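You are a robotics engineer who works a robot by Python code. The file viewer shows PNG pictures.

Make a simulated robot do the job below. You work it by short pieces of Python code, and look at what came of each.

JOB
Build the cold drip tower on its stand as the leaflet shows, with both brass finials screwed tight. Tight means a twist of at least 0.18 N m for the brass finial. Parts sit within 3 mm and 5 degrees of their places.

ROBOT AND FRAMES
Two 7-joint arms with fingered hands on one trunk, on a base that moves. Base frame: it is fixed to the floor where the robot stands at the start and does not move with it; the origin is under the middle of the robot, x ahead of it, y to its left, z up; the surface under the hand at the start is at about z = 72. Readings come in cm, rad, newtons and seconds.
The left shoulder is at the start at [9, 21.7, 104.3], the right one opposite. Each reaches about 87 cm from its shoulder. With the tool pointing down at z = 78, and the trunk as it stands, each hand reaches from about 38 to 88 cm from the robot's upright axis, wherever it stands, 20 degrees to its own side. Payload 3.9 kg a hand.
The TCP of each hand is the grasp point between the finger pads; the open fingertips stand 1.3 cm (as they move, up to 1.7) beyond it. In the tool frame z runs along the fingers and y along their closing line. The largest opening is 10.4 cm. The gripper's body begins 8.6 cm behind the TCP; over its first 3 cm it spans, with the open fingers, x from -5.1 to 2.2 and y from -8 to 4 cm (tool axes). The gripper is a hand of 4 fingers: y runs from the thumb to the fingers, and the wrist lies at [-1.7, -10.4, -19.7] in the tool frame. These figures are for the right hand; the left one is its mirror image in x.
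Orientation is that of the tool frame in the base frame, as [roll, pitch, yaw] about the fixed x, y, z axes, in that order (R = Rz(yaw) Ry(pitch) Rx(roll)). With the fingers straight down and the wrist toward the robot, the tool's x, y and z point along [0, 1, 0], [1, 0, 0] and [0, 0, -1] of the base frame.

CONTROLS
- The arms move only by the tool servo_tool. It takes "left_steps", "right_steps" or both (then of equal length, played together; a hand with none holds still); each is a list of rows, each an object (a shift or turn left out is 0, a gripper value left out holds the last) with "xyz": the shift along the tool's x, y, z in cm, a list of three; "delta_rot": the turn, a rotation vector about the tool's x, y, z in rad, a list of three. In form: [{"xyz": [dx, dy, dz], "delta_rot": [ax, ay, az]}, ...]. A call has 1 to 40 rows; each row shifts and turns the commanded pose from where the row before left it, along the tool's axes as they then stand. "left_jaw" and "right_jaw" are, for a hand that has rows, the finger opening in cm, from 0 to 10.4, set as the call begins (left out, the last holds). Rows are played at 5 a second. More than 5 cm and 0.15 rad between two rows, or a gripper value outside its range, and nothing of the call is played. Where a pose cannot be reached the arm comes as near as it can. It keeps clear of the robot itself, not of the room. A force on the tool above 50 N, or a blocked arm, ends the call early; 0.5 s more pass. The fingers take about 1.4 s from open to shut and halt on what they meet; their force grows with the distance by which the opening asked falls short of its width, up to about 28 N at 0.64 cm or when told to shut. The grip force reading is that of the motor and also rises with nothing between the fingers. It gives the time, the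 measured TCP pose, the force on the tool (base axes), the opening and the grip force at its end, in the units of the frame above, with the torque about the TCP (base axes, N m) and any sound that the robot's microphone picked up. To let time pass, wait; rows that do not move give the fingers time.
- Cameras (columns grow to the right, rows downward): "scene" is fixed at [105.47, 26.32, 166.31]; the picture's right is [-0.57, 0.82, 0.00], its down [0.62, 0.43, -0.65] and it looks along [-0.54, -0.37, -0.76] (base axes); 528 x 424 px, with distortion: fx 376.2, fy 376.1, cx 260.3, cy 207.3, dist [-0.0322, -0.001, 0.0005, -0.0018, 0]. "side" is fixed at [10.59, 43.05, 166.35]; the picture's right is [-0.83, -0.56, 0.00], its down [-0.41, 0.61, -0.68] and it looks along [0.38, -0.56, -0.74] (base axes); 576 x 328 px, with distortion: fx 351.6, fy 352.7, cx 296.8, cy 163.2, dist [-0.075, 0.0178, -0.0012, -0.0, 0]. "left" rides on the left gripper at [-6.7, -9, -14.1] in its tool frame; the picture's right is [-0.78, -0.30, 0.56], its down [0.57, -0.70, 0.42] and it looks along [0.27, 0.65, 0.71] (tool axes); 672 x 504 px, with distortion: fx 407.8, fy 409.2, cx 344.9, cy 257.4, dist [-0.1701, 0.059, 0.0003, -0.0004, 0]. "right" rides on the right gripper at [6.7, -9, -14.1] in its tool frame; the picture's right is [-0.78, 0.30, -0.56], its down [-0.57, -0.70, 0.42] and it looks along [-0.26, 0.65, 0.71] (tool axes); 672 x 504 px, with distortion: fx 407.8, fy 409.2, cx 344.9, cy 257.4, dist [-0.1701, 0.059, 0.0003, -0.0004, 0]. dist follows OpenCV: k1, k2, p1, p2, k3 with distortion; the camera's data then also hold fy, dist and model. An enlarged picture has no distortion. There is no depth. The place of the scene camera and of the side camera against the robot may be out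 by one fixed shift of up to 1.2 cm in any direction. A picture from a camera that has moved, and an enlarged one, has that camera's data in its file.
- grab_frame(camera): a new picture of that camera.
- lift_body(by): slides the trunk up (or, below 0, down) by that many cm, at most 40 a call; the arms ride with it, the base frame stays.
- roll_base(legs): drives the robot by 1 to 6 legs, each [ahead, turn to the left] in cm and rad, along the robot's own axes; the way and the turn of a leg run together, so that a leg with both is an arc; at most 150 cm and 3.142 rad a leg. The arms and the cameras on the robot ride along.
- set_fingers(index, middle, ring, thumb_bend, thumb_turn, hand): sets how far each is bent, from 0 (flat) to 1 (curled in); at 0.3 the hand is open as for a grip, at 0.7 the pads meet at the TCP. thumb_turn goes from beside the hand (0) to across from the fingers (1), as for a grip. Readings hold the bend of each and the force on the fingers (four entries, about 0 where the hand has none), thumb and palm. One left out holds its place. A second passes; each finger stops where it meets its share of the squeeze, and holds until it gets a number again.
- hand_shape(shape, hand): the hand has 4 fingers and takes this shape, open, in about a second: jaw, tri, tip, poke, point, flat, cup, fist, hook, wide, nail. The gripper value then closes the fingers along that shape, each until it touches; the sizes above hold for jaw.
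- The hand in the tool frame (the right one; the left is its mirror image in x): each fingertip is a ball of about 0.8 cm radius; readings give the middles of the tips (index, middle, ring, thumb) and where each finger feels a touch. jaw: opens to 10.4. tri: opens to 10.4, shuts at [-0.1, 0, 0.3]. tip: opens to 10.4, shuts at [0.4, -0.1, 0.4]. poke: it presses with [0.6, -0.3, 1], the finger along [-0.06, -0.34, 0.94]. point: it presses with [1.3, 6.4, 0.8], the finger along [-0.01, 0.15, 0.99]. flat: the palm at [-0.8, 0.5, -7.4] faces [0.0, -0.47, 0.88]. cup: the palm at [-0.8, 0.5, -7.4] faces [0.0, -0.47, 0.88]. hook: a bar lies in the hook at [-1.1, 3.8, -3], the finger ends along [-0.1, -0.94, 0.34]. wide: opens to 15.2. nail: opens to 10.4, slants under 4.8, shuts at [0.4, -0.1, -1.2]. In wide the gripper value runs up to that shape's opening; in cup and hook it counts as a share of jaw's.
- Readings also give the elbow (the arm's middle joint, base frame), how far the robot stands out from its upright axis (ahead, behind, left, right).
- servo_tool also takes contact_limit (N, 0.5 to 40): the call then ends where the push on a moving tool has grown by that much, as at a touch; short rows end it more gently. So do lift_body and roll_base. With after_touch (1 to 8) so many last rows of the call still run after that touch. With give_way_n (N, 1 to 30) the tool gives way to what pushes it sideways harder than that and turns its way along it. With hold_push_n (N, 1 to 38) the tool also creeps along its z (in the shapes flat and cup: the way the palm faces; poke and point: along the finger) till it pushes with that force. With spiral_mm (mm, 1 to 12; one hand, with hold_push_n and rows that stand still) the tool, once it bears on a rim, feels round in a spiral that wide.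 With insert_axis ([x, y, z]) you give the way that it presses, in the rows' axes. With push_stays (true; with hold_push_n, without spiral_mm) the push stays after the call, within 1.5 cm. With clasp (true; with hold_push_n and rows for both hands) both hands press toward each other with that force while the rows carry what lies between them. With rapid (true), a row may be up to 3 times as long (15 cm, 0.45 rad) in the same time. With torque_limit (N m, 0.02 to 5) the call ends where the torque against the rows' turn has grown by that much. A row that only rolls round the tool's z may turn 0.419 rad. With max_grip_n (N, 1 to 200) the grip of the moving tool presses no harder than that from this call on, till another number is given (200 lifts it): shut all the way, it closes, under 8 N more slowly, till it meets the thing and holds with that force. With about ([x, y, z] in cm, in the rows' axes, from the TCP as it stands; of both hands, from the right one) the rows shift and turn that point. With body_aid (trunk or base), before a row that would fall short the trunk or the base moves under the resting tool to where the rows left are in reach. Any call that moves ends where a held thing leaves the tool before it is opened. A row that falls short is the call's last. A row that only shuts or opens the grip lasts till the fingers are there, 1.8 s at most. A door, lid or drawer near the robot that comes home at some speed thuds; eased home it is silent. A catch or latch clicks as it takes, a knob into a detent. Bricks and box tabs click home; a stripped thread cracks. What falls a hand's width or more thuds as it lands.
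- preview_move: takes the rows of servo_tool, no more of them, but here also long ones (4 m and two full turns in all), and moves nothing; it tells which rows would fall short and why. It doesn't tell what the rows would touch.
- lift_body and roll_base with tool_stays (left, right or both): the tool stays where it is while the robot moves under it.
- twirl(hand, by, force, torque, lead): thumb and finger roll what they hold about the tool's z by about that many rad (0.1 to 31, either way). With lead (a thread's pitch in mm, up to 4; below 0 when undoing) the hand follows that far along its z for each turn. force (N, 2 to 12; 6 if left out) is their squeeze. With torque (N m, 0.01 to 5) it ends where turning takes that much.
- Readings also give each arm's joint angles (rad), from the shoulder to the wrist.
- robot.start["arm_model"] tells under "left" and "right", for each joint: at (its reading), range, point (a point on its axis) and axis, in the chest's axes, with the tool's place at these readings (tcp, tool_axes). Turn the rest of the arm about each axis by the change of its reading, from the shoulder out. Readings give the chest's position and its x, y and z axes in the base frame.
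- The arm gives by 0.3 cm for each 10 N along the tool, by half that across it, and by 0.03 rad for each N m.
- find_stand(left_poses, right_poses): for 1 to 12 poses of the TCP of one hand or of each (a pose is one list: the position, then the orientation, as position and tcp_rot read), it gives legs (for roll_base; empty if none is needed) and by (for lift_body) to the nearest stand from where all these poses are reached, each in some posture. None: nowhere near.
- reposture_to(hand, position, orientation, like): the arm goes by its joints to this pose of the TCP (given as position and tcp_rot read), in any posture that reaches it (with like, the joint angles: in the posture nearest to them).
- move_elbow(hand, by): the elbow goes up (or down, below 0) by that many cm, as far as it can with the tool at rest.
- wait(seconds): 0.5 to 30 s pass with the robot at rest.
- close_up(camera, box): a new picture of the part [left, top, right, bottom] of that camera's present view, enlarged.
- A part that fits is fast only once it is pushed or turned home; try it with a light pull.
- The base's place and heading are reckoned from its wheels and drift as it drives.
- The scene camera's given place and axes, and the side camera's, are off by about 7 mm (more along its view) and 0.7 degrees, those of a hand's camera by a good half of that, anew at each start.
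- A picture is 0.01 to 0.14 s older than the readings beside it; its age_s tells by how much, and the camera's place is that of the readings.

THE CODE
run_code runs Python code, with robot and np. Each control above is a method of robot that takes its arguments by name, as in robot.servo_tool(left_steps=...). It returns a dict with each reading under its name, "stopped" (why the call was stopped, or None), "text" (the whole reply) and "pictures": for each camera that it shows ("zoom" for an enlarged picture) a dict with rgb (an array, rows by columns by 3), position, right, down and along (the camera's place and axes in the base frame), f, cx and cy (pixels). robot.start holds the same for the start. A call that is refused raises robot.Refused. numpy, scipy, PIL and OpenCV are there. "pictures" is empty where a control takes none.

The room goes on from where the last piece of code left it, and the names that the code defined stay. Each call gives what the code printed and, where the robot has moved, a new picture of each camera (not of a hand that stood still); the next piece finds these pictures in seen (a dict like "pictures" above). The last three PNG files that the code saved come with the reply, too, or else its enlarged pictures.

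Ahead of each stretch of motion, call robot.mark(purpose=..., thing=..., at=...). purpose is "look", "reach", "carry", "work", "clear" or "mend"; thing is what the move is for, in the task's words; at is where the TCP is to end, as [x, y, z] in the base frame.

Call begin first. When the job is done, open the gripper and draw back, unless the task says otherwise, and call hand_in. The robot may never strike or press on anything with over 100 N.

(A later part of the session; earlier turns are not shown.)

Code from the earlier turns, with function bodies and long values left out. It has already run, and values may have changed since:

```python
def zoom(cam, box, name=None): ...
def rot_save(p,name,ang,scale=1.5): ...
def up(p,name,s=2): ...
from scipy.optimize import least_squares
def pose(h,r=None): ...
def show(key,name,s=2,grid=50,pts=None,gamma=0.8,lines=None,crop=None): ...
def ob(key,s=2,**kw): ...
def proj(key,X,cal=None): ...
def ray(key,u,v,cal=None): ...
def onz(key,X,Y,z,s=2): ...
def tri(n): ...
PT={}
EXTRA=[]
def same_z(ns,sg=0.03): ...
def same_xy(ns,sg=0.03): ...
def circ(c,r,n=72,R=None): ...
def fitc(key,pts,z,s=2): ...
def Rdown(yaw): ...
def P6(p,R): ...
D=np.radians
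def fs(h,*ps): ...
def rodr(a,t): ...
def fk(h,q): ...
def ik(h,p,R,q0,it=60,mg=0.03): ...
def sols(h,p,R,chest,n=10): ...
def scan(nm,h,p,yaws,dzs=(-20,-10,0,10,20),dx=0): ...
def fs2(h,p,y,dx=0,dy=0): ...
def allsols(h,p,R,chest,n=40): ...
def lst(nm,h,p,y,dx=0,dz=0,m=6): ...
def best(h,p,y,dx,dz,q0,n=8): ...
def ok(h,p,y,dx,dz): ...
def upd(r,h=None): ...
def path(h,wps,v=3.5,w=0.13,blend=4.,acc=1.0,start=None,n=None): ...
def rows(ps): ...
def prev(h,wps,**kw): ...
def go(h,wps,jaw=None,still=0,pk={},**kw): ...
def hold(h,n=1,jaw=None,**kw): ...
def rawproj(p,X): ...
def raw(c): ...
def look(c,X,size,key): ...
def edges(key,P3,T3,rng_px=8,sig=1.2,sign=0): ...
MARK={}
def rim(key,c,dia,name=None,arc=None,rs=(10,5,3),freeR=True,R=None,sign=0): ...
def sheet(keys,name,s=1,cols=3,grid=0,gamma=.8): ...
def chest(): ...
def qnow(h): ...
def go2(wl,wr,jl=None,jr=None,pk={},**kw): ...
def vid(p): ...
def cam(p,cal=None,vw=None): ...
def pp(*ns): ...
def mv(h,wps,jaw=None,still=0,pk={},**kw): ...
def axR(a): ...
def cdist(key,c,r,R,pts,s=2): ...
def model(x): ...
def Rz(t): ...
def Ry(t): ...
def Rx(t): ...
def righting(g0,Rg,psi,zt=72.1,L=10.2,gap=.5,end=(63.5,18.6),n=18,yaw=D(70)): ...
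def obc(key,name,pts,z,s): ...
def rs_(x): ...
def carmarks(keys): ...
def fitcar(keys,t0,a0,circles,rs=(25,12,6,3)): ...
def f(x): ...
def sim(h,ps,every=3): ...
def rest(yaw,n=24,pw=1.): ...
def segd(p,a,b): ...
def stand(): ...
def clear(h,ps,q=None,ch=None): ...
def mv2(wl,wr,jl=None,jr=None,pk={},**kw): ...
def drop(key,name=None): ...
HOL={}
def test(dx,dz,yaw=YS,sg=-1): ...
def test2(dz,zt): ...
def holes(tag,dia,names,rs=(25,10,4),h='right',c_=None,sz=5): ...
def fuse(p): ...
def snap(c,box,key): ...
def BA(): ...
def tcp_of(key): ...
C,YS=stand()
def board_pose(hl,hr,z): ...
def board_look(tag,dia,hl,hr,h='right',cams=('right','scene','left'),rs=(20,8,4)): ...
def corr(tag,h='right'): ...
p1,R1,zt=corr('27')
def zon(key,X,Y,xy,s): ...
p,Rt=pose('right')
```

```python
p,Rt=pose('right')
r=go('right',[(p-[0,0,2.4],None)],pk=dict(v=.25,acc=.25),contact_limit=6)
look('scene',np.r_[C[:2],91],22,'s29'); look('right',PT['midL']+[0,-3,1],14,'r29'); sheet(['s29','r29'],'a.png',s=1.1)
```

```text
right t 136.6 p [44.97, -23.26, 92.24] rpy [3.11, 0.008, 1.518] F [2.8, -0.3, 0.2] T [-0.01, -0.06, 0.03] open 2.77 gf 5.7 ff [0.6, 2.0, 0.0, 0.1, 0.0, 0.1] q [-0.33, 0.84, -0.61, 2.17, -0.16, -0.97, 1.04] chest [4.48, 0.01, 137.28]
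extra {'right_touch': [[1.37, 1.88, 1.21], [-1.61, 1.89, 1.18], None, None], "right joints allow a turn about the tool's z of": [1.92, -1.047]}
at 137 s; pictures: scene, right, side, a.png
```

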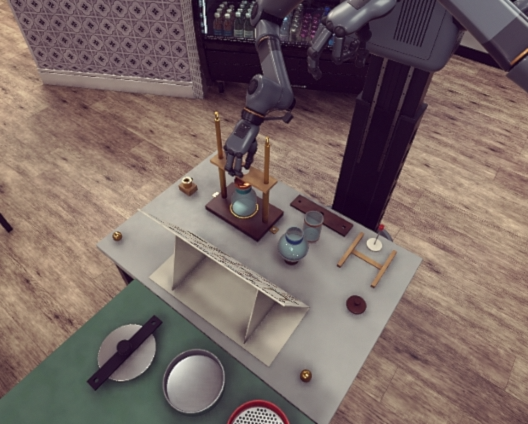

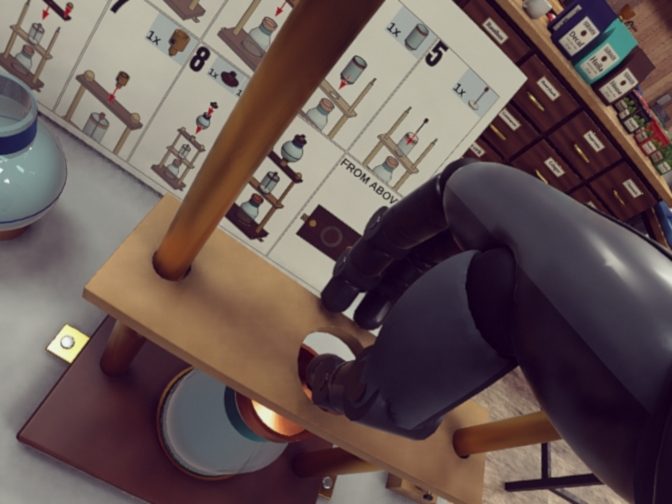

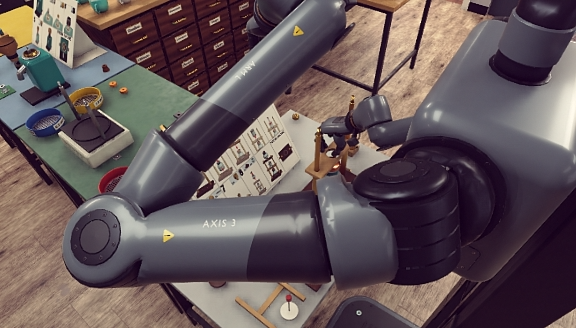

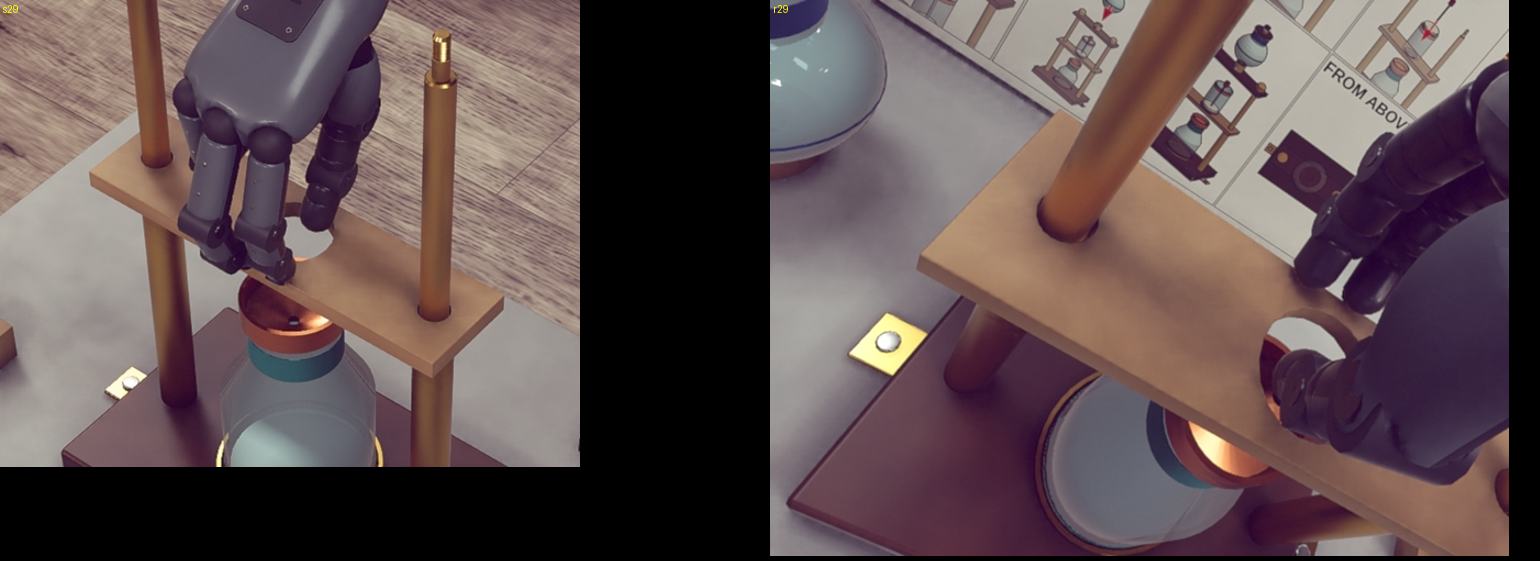

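```python
print(zon('s29',434,313,PT['midL'],1.1),zon('s29',157,159,PT['midR'],1.1))
p,Rt=pose('right'); CH=PT['chTop']; print(CH,PT['glTop'])
wr=[((45,-23.3,100),Rt),((54,-26,110),Rdown(D(10))),((58,-40,111),Rdown(D(50))),((58,-46,110),Rdown(D(80)))]
wl=[((42,0,110),Rdown(D(-45))),((CH[0],CH[1],96),Rdown(D(-60))),((CH[0],CH[1],87),None)]
pk=dict(v=2.2,w=.1,acc=.35)
clear('right',path('right',wr,**pk)); i=clear('left',path('left',wl,**pk)); print(i[:,6].max())
n=max(len(path('left',wl,**pk)),len(path('right',wr,**pk)))-1
print(n,robot.preview_move(left_steps=rows(path('left',wl,n=n,**pk)),right_steps=rows(path('right',wr,n=n,**pk)))['text'])
```

```text
[ 44.607 -15.432  91.123] [ 43.806 -32.374  91.186]
[40.402 -1.049 81.5  ] [50.647 -1.686 84.737]
min link-axis to post 13.2 max err 0.02 min|q6| 0.97 max q step 0.21 end q [ 0.48  1.17 -0.21  1.29  1.82 -1.62 -1.37] elbow [ 24. -48. 129.]
min link-axis to post 24.8 max err 0.16 min|q6| 0.9 max q step 0.14 end q [-0.02  0.5  -0.96  1.97  0.29 -0.9  -0.05] elbow [ 13.  34. 111.]
2.51327
28 every row is in reach
left fingertips at the last pose, as now bent (base frame): [[41.7, -5.6, 86.6], [43.7, -4.6, 86.6], [42.7, 1.0, 92.4], [38.0, 3.1, 86.7]]
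right fingertips at the last pose, as now bent (base frame): [[57.4, -43.9, 109.5], [59.3, -43.9, 109.5], [60.8, -46.8, 116.3], [57.5, -47.6, 109.8]]
at 139 s; pictures: scene, side
```

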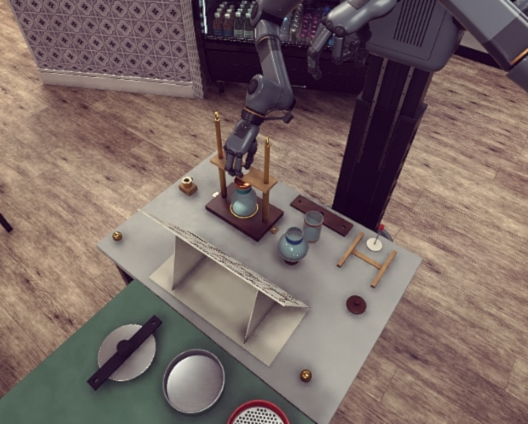

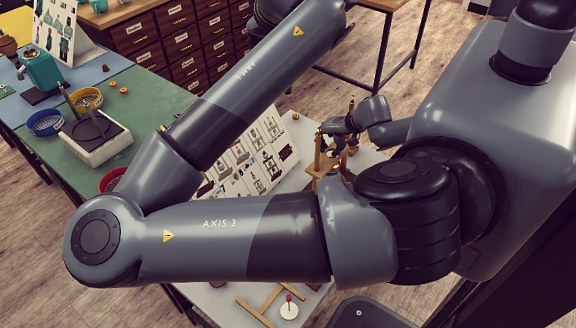

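```python
robot.mark(purpose='clear',thing='shelf',at=[58.0,-46.0,110.0])
r=hold('right',2,jaw=4.5,max_grip_n=20)
robot.mark(purpose='reach',thing='chamber',at=[float(CH[0]),float(CH[1]),80.7])
wl=[((45,0,112),Rdown(D(-42))),((CH[0],CH[1],96),Rdown(D(-60))),((CH[0],CH[1],87),None)]
r=mv2(wl,wr,jl=7.8,jr=6.0,pk=pk)
look('left',CH,9,'l30'); c,_=rim('l30',CH,5.0,rs=(10,5,3))
S0=np.r_[C[:2],91.1]; PT['seat']=S0.copy(); ks=['l30']
for c_ in('right','scene','side','left'):
    k=c_[0]+'30_s' if c_!='side' else 'd30_s'
    if look(c_,S0,9,k) is not None: rim(k,S0,4.08,rs=(10,5,3)); ks.append(k)
look('right',S0,25,'r30'); sheet(ks+['r30'],'a.png',s=.8)
```

```text
right t 140.3 p [45.04, -23.2, 92.35] rpy [3.11, 0.008, 1.518] F [6.1, 0.2, 2.1] T [-0.01, 0.02, -0.02] open 4.46 gf 0.0 ff [0.0, 0.1, 0.0, 0.0, 6.7, 0.0] q [-0.32, 0.84, -0.61, 2.17, -0.15, -0.97, 1.04] chest [4.57, -0.03, 137.22]
extra {'left_mean force': [0.13, -0.16, 0.05], 'right_mean force': [3.52, -0.19, 1.47], 'right_touch': [None, None, None, [0.43, -3.06, 1.16]], "right joints allow a turn about the tool's z of": [1.92, -1.047]}
left t 146.6 p [40.33, -1.03, 87.08] rpy [-3.14, -0.004, 0.528] F [0.5, -0.3, 0.0] T [-0.03, 0.02, 0.05] open 7.82 gf 0.1 ff [0.1, 0.0, 0.0, 0.0, 0.0, 0.0] q [0.13, 0.62, -1.11, 1.98, 0.28, -0.83, 0.17] chest [4.37, -0.09, 137.18]
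right t 146.6 p [57.72, -45.93, 109.7] rpy [3.138, -0.004, 2.967] F [0.1, 0.2, -1.0] T [0.02, -0.05, 0.01] open 5.88 gf 0.1 ff [0.0, 0.0, 0.0, 0.0, 0.0, 0.0] q [0.46, 1.16, -0.17, 1.3, 1.8, -1.63, -1.36] chest [4.37, -0.09, 137.18]
extra {"left joints allow a turn about the tool's z of": [4.363, -1.396], "right joints allow a turn about the tool's z of": [3.84, -1.745]}
l30 None [40.442 -1.158 81.5  ] dia 4.996 inl 0.92
r30_s None [ 44.097 -24.104  91.1  ] dia 4.060 inl 0.78
s30_s None [ 44.232 -23.885  91.1  ] dia 4.076 inl 0.94
d30_s None [ 44.178 -23.918  91.1  ] dia 4.077 inl 0.97
l30_s None [ 43.972 -23.73   91.1  ] dia 4.046 inl 0.78
at 147 s; pictures: scene, right, left, side, a.png
```

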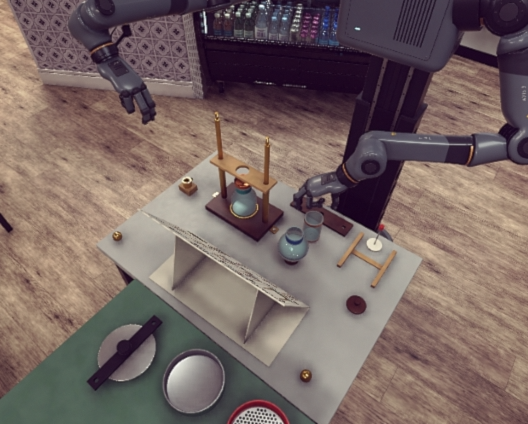

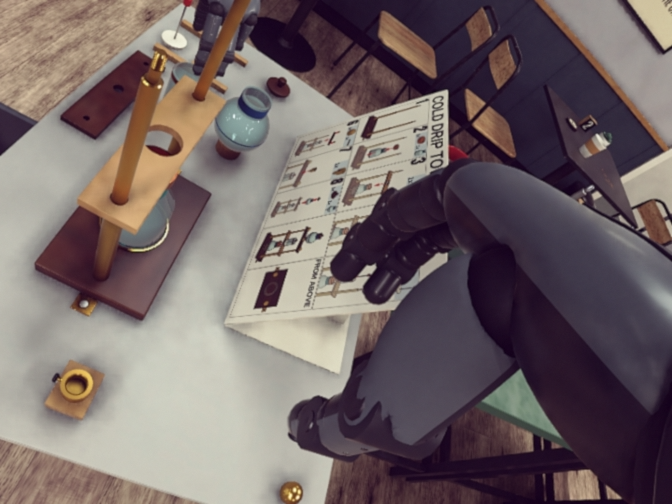

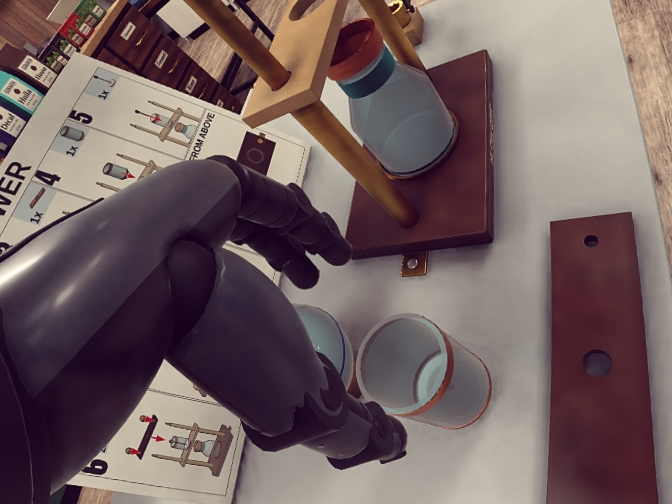

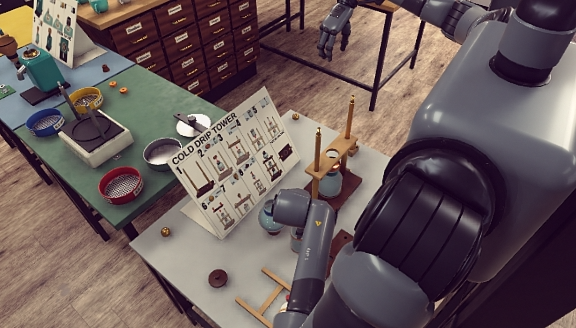

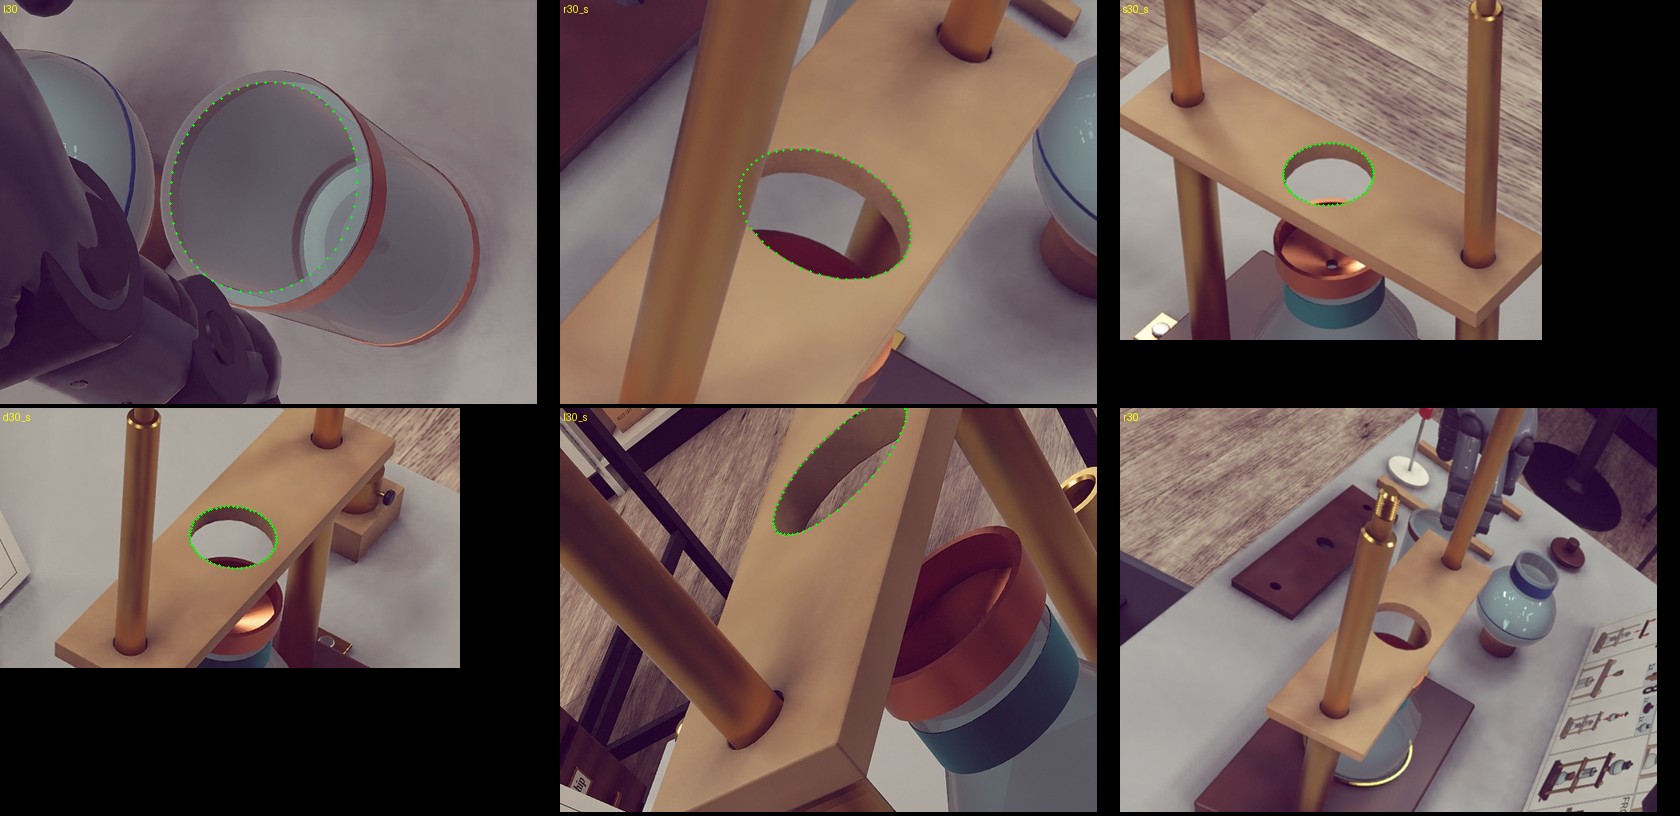

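```python
for k in['r30_s','s30_s','d30_s','l30_s']: rim(k,S0,4.08,'seat',rs=(10,5,3))
rim('l30',CH,5.0,'chTop',rs=(10,5,3))
for n,dia in[('tbR',.95),('tbC',1.75)]:
    if n not in PT: PT[n]=(PT['tbR']+PT['tbL'])/2
    look('left',PT[n],4,'l30_'+n); rim('l30_'+n,PT[n],dia,n,rs=(25,8,4))
look('right',PT['vaTop'],6,'r30_va'); rim('r30_va',PT['vaTop'],3.05,'vaTop',rs=(15,6,3),freeR=False)
BA(); pp('seat','chTop','tbR','tbC','tbL','vaTop'); CH=PT['chTop']
r=mv('left',[((CH[0],CH[1],80.4),Rdown(D(-60)))],pk=dict(v=.5,acc=.3),contact_limit=2.5)
assert not r['stopped']
r=hold('left',5,jaw=0,max_grip_n=14)
look('left',CH-[0,0,3],13,'l31'); tp,tR=tcp_of('l31'); c,_=rim('l31',CH,5.0,rs=(10,5,3),freeR=False); b,_=rim('l31',CH-[0,0,8.2],5.65,rs=(10,5,3),freeR=False)
INH=dict(top=tR.T@(c-tp),a=tR.T@[0,0,1]); print(INH); sheet(['l31','r30_va'],'a.png',s=.9)
```

```text
r30_s seat [ 44.097 -24.104  91.1  ] dia 4.060 inl 0.78
s30_s seat [ 44.232 -23.885  91.1  ] dia 4.076 inl 0.94
d30_s seat [ 44.178 -23.918  91.1  ] dia 4.077 inl 0.97
l30_s seat [ 43.972 -23.73   91.1  ] dia 4.046 inl 0.78
l30 chTop [40.442 -1.158 81.5  ] dia 4.996 inl 0.92
l30_tbR tbR [ 30.412 -11.129  73.06 ] dia 0.970 inl 0.83
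l30_tbC tbC [30.939 -2.676 73.067] dia 1.726 inl 0.63
r30_va vaTop [ 47.037 -45.582  76.808] dia 3.050 inl 0.37
rms 0.68 [('l0_car', 'lidTop', [3.6, -0.1]), ('l0_car', 'lfBL', [-3.0, 1.1]), ('d_lf', 'lfTR', [-3.2, 0.4])]
left [ 0.14   0.169 -0.252] [-0.085 -0.03   0.101]
right [ 0.099 -0.082 -0.076] [-0.298  0.132  0.239]
seat [ 44.17  -23.965  91.022]
chTop [40.403 -1.064 81.554]
tbR [ 30.453 -11.1    73.046]
tbC [30.952 -2.603 73.19 ]
tbL [31.522  5.822 73.069]
vaTop [ 47.149 -45.563  76.821]
left t 149.9 p [40.42, -1.33, 80.59] rpy [3.138, 0.002, 0.52] F [0.6, -0.1, 0.6] T [-0.05, -0.01, 0.0] open 7.82 gf 0.1 ff [0.0, 0.0, 0.1, 0.0, 0.0, 0.0] q [0.12, 0.55, -1.14, 1.75, 0.26, -0.66, 0.13] chest [4.38, -0.1, 137.18]
extra {"left joints allow a turn about the tool's z of": [4.189, -1.047]}
left t 152.3 p [40.42, -1.31, 80.6] rpy [3.138, 0.001, 0.522] F [-0.9, -0.1, 0.2] T [0.04, 0.03, 0.03] open 4.76 gf 13.9 ff [6.1, 7.8, 0.0, 0.0, 13.9, 0.0] q [0.12, 0.55, -1.14, 1.75, 0.26, -0.66, 0.13] chest [4.37, -0.09, 137.18]
extra {'left_mean force': [-0.08, 0.02, 0.01], 'left_touch': [[-0.83, 2.61, 0.33], [1.0, 2.75, 0.39], None, [0.16, -2.77, 0.28]], 'right_mean force': [-0.04, 0.03, 0.17], "left joints allow a turn about the tool's z of": [4.189, -1.047]}
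l31 None [40.246 -1.267 81.554] dia 5.000 inl 0.27
l31 None [40.495 -1.164 73.354] dia 5.650 inl 0.57
{'top': array([-0.111, -0.078, -0.927]), 'a': array([-0.001,  0.004, -1.   ])}
at 152 s; pictures: scene, left, side, a.png
```

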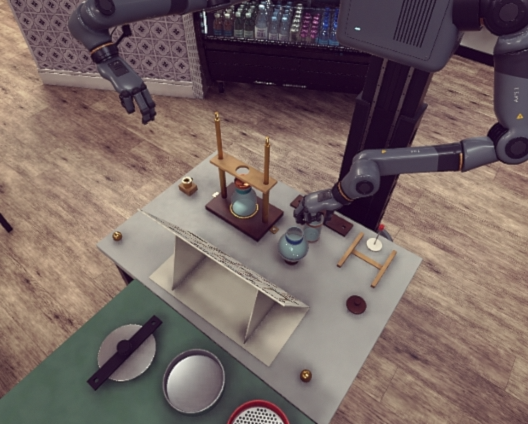

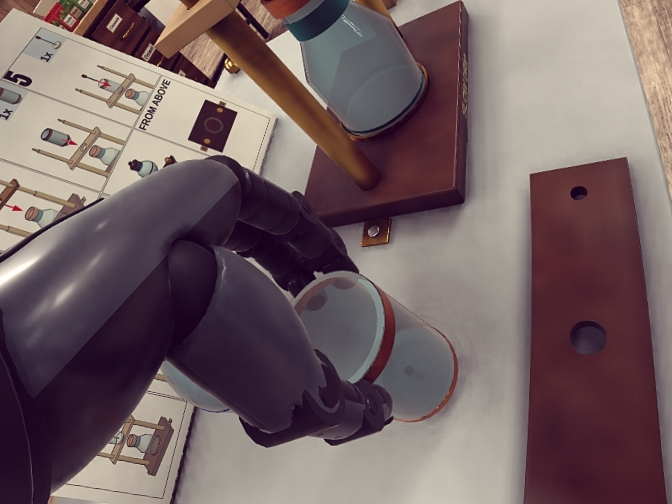

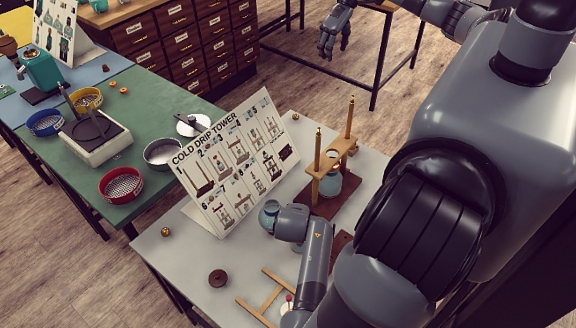

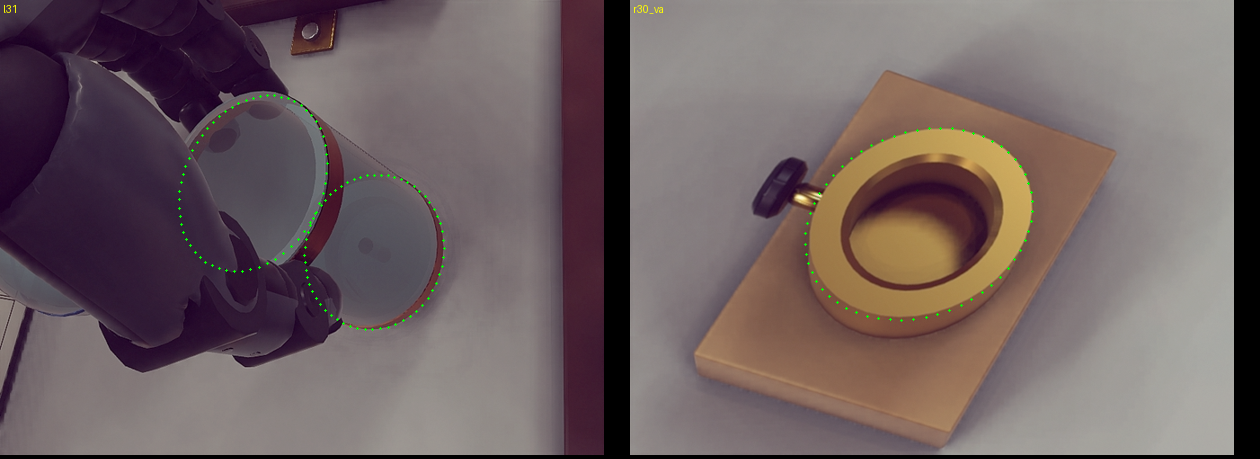

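```python
drop('r30_va'); S0=PT['seat']; p,Rt=pose('left')
robot.mark(purpose='carry',thing='chamber',at=[float(S0[0]),float(S0[1]),98.6])
wps=[((40.6,-1.5,96),Rdown(D(-55))),((51,-8,113),Rdown(D(-30))),((52,-20,114),Rdown(D(-10))),((S0[0],S0[1],111),Rdown(0)),((S0[0],S0[1],101.0),None)]
pk=dict(v=2.2,w=.1,acc=.35)
ps=path('left',wps,**pk); i=clear('left',ps); print(i[:,6].max(),len(ps),min(np.linalg.norm(a[0][:2]-PT['studL'][:2]) for a in ps))
r=mv('left',wps,pk=pk)
def heldfit(tag,cams,circles,dep,h='left',size=14,rs=(8,5,3)):
    p,Rt=pose(h); t0=p+Rt@INH['top']; a0=Rt@INH['a']; ks=[]
    for c_ in cams:
        k=('d' if c_=='side' else c_[0])+tag
        if look(c_,t0-a0*dep/2,size,k) is not None: ks.append(k)
    t1,a1=fitcar(ks,t0,a0,[(d_,r_,ks) for d_,r_ in circles],rs=rs); print('top',t1,'axis',a1,'bottom',t1-a1*dep); return ks,t1,a1
p,Rt=pose('left'); t0=p+Rt@INH['top']
for c_ in('left','scene','right','side'):
    k=('d' if c_=='side' else c_[0])+'32'; look(c_,t0-[0,0,8.5],10,k); MARK[k]=[proj(k,circ(t0-[0,0,8.3],2.82,48)),proj(k,circ(S0,2.04,48))]
sheet(['l32','s32','r32','d32'],'a.png',s=1.2,cols=2)
```

```text
min link-axis to post 17.3 max err 0.02 min|q6| 0.66 max q step 0.09 end q [ 0.61 -0.24 -1.3   1.4  -0.14 -1.67  1.46] elbow [ 26.  11. 115.]
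2.2317783380482212 38 7.049937637818945
left t 160.0 p [44.08, -23.86, 100.95] rpy [3.141, 0.0, 1.564] F [-0.1, 0.2, -2.0] T [0.01, -0.01, 0.0] open 4.74 gf 14.1 ff [5.9, 7.9, 0.0, 0.0, 13.5, 0.1] q [1.31, -0.05, -1.68, 1.57, 0.62, -1.55, 2.04] chest [4.61, -0.01, 137.27]
extra {'left_touch': [[-0.79, 2.58, 0.35], [1.06, 2.62, 0.4], None, [0.1, -2.92, 0.31]], "left joints allow a turn about the tool's z of": [1.571, -0.524]}
at 160 s; pictures: scene, left, side, a.png
```

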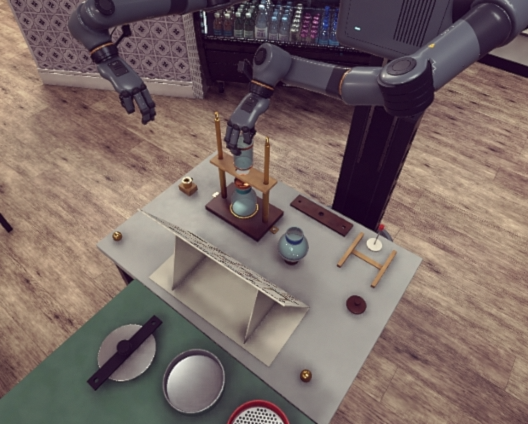

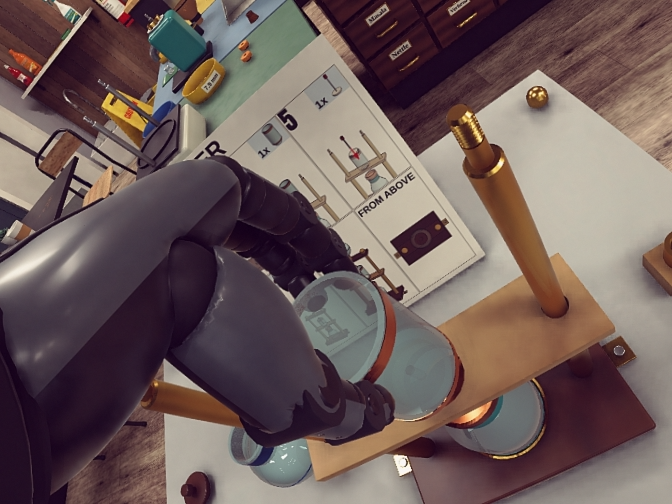

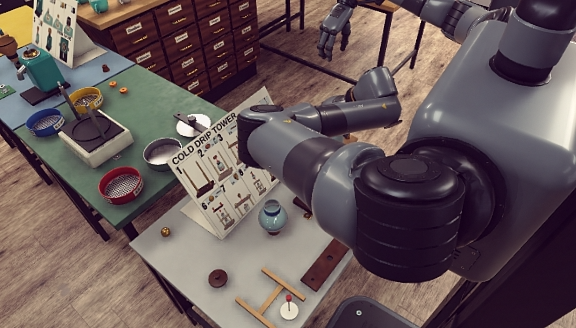

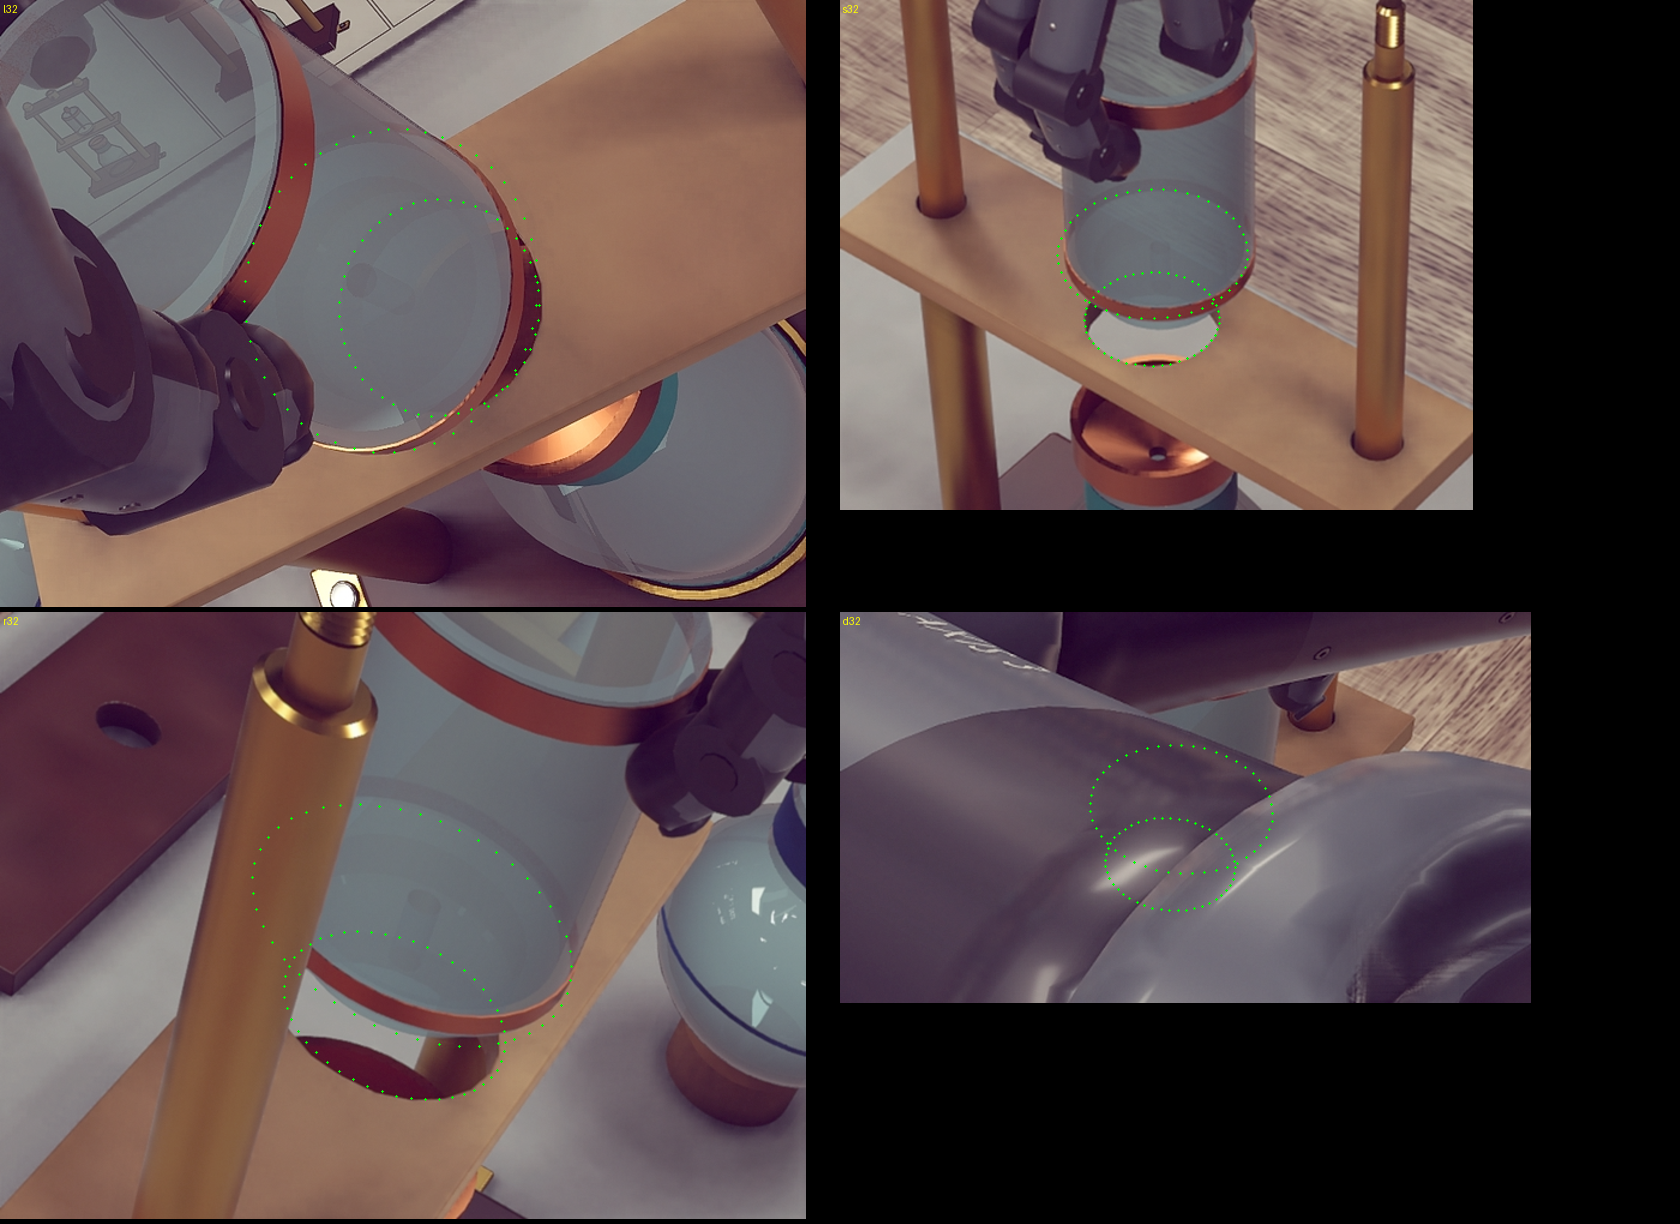

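```python
def fit3(data,c0,r,s,freeR=False):
    I=np.eye(3); f=lambda x:np.concatenate([cdist(k,x[:3],r+(x[3] if freeR else 0),I,pts,s) for k,pts in data.items()])
    S=least_squares(f,np.r_[c0,0.]); print(S.x,np.round(S.fun,1)); return S.x[:3]
b=fit3({'l32':[(523,270),(500,195),(495,385),(440,435),(370,455)],'s32':[(X-840,Y) for X,Y in[(1065,265),(1100,308),(1160,322),(1220,308),(1254,268)]],'r32':[(X,Y-612) for X,Y in[(310,968),(380,1012),(470,1035),(540,1021),(570,985)]]},t0-[0,0,8.3],2.82,1.2,True)
for k in('l32','s32','r32'): rim(k,S0,4.08,rs=(4,3),freeR=False)
print(S0,'off',b-S0)
```

```text
[ 44.019 -23.74   93.622  -0.023] [-0.8 -3.5 -0.2  1.9  0.9 -0.1 -0.5 -1.2 -2.6 -2.2 -0.1  1.9  1.4  0.6  1.8]
l32 None [ 44.184 -24.044  91.022] dia 4.080 inl 0.37
s32 None [ 44.151 -23.954  91.022] dia 4.080 inl 0.56
r32 None [ 44.084 -24.037  91.022] dia 4.080 inl 0.47
[ 44.17  -23.965  91.022] off [-0.151  0.225  2.6  ]
at 160 s; pictures: none, as the robot has not moved
```

```python
p,Rt=pose('left')
r=go('left',[(p+[.13,-.25,-.7],None),(p+[.13,-.25,-3.1],None)],pk=dict(v=.3,acc=.3,blend=.2),contact_limit=2.5)
print('travel',p[2]-pose('left')[0][2])
for c_ in('left','scene','right'):
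    k=c_[0]+'33'; look(c_,S0+[0,0,3],13,k); MARK[k]=[proj(k,circ(S0,2.8,48))]
sheet(['l33','s33','r33'],'a.png',s=.85)
```

```text
left t 162.9 p [44.28, -24.04, 98.49] rpy [3.141, 0.002, 1.564] F [0.6, 0.3, -0.7] T [-0.03, -0.02, 0.01] open 4.72 gf 14.1 ff [6.0, 8.2, 0.1, 0.0, 13.8, 0.0] q [1.29, -0.08, -1.73, 1.49, 0.6, -1.49, 2.05] chest [4.55, -0.05, 137.25]
STOPPED: stopped in row 12 (left hand): the force on the tool changed by as much as was asked; the commanded pose now lies on the row's line, as far along as the tool got
extra {'left_touch': [[-0.79, 2.51, 0.42], [1.01, 2.63, 0.46], None, [0.07, -2.93, 0.31]], "left joints allow a turn about the tool's z of": [1.571, -0.349], 'stopped in row 12 (left hand)': "the force on the tool changed by as much as was asked; the commanded pose now lies on the row's line, as far along as the tool got"}
travel 2.460000000000008
at 163 s; pictures: scene, left, side, a.png
```

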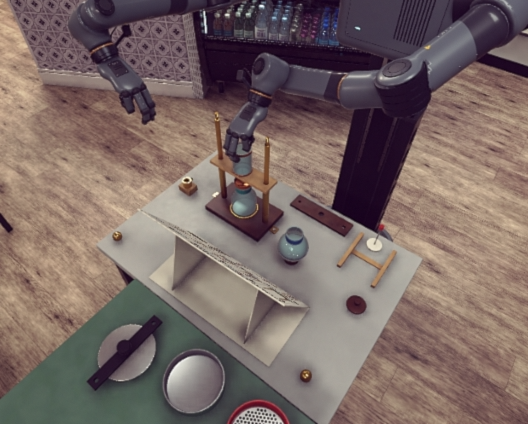

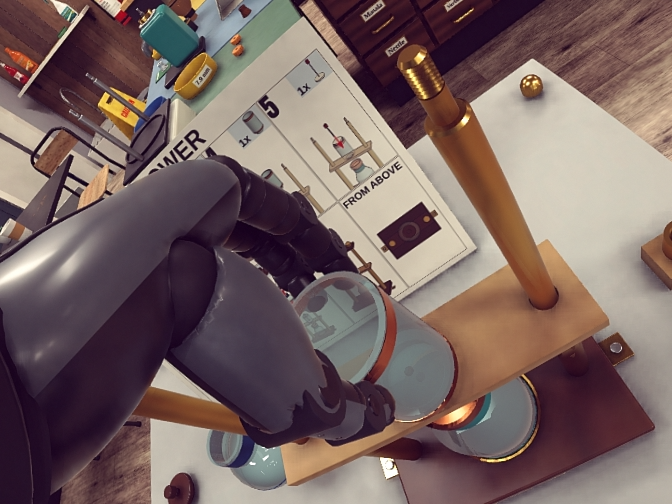

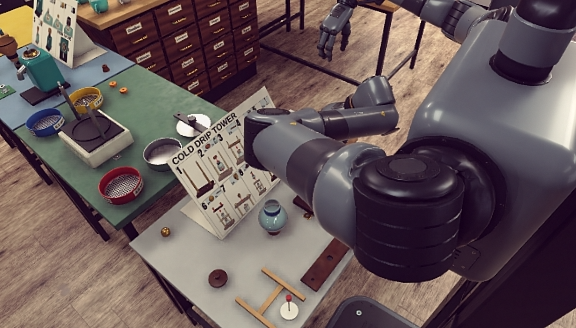

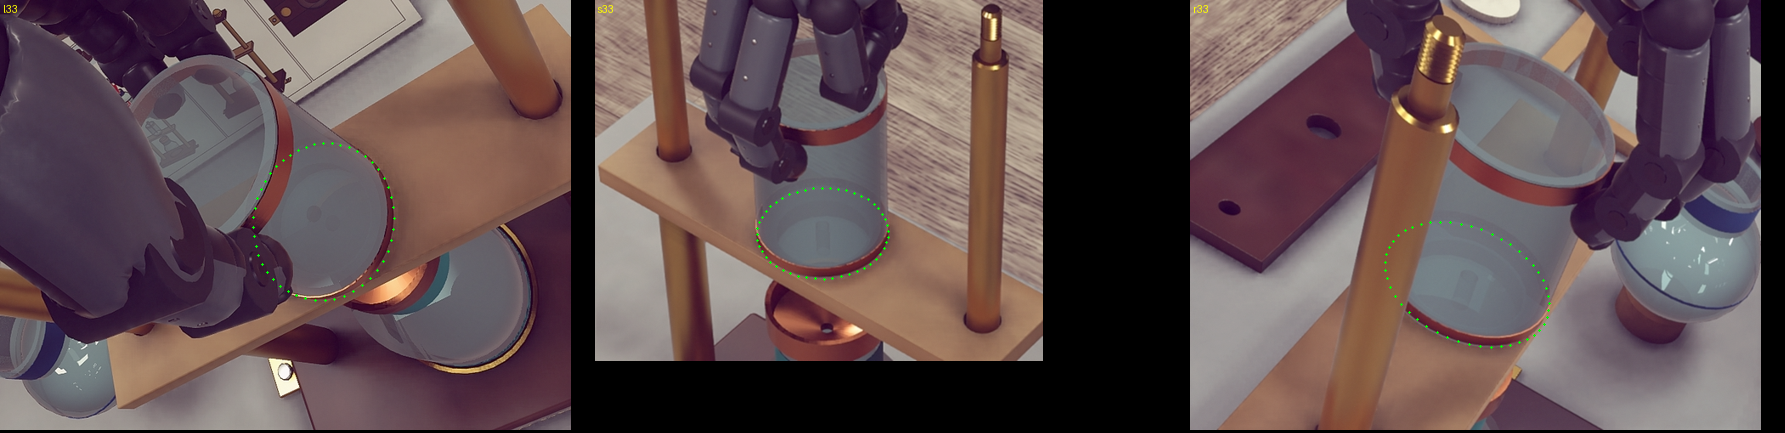

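```python
FI=PT['fiTop']; print(FI); p,Rt=pose('left')
wps=[(p+[0,0,5],Rdown(0)),((45,-24,111),None),((50,-4,111),Rdown(D(-10))),((46,13,93),Rdown(D(-10))),((FI[0]+1,FI[1],87.5),Rdown(0)),((FI[0],FI[1],85.5),None)]
pk=dict(v=2.6,w=.1,acc=.35)
ps=path('left',wps,**pk); i=clear('left',ps); print(i[:,6].max(),len(ps)); print(robot.preview_move(left_steps=rows(ps))['text'])
assert i[:,-1].max()<.1
robot.mark(purpose='clear',thing='chamber',at=[45.0,-24.0,111.0])
r=hold('left',3,jaw=7.6)
robot.mark(purpose='reach',thing='filter',at=[float(FI[0]),float(FI[1]),81.8])
r=mv('left',wps,pk=pk)
ks=[]
for c_ in('left','scene','side'):
    k=('d' if c_=='side' else c_[0])+'34'
    if look(c_,FI-[0,0,1],6,k) is not None: MARK[k]=[proj(k,circ(FI,.62,24))]; ks.append(k)
T2=S0+[0,0,8.4]
for c_ in('scene','side','right'):
    k=('d' if c_=='side' else c_[0])+'34c'; look(c_,T2-[0,0,2],11,k); rim(k,T2,5.0,rs=(8,4,3),freeR=False); ks.append(k)
sheet(ks,'a.png',s=.85)
```

```text
[31.966 16.485 81.932]
min link-axis to post 15.4 max err 0.02 min|q6| 1.0 max q step 0.1 end q [ 0.52  1.13 -1.96  2.14 -0.52 -1.18  2.14] elbow [ 22.  46. 125.]
2.3245674420516953 37
every row is in reach
left fingertips at the last pose, as now bent (base frame): [[34.9, 15.4, 85.1], [34.9, 17.5, 85.1], [31.4, 19.4, 91.9], [28.3, 16.4, 85.2]]
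left t 164.6 p [44.29, -24.0, 98.49] rpy [3.141, 0.002, 1.564] F [-0.7, 0.3, -0.3] T [-0.01, -0.01, -0.04] open 7.62 gf 0.1 ff [0.0, 0.0, 0.0, 0.0, 0.0, 0.0] q [1.29, -0.08, -1.73, 1.49, 0.6, -1.49, 2.05] chest [4.54, -0.03, 137.26]
extra {'left_mean force': [0.0, -0.11, 0.1], 'right_mean force': [-0.05, -0.11, 0.12], "left joints allow a turn about the tool's z of": [1.571, -0.349]}
left t 172.1 p [31.77, 16.38, 85.53] rpy [3.141, 0.001, 1.571] F [0.2, 0.1, -0.3] T [0.01, -0.02, -0.01] open 7.62 gf 0.0 ff [0.0, 0.0, 0.1, 0.0, 0.1, 0.0] q [0.55, 1.12, -1.99, 2.13, -0.52, -1.19, 2.16] chest [4.39, -0.01, 137.41]
extra {"left joints allow a turn about the tool's z of": [1.047, -1.571]}
s34c None [ 43.997 -23.883  99.422] dia 5.000 inl 0.45
d34c None [ 44.189 -23.903  99.422] dia 5.000 inl 0.93
r34c None [ 44.275 -23.909  99.422] dia 5.000 inl 0.36
at 172 s; pictures: scene, left, side, a.png
```

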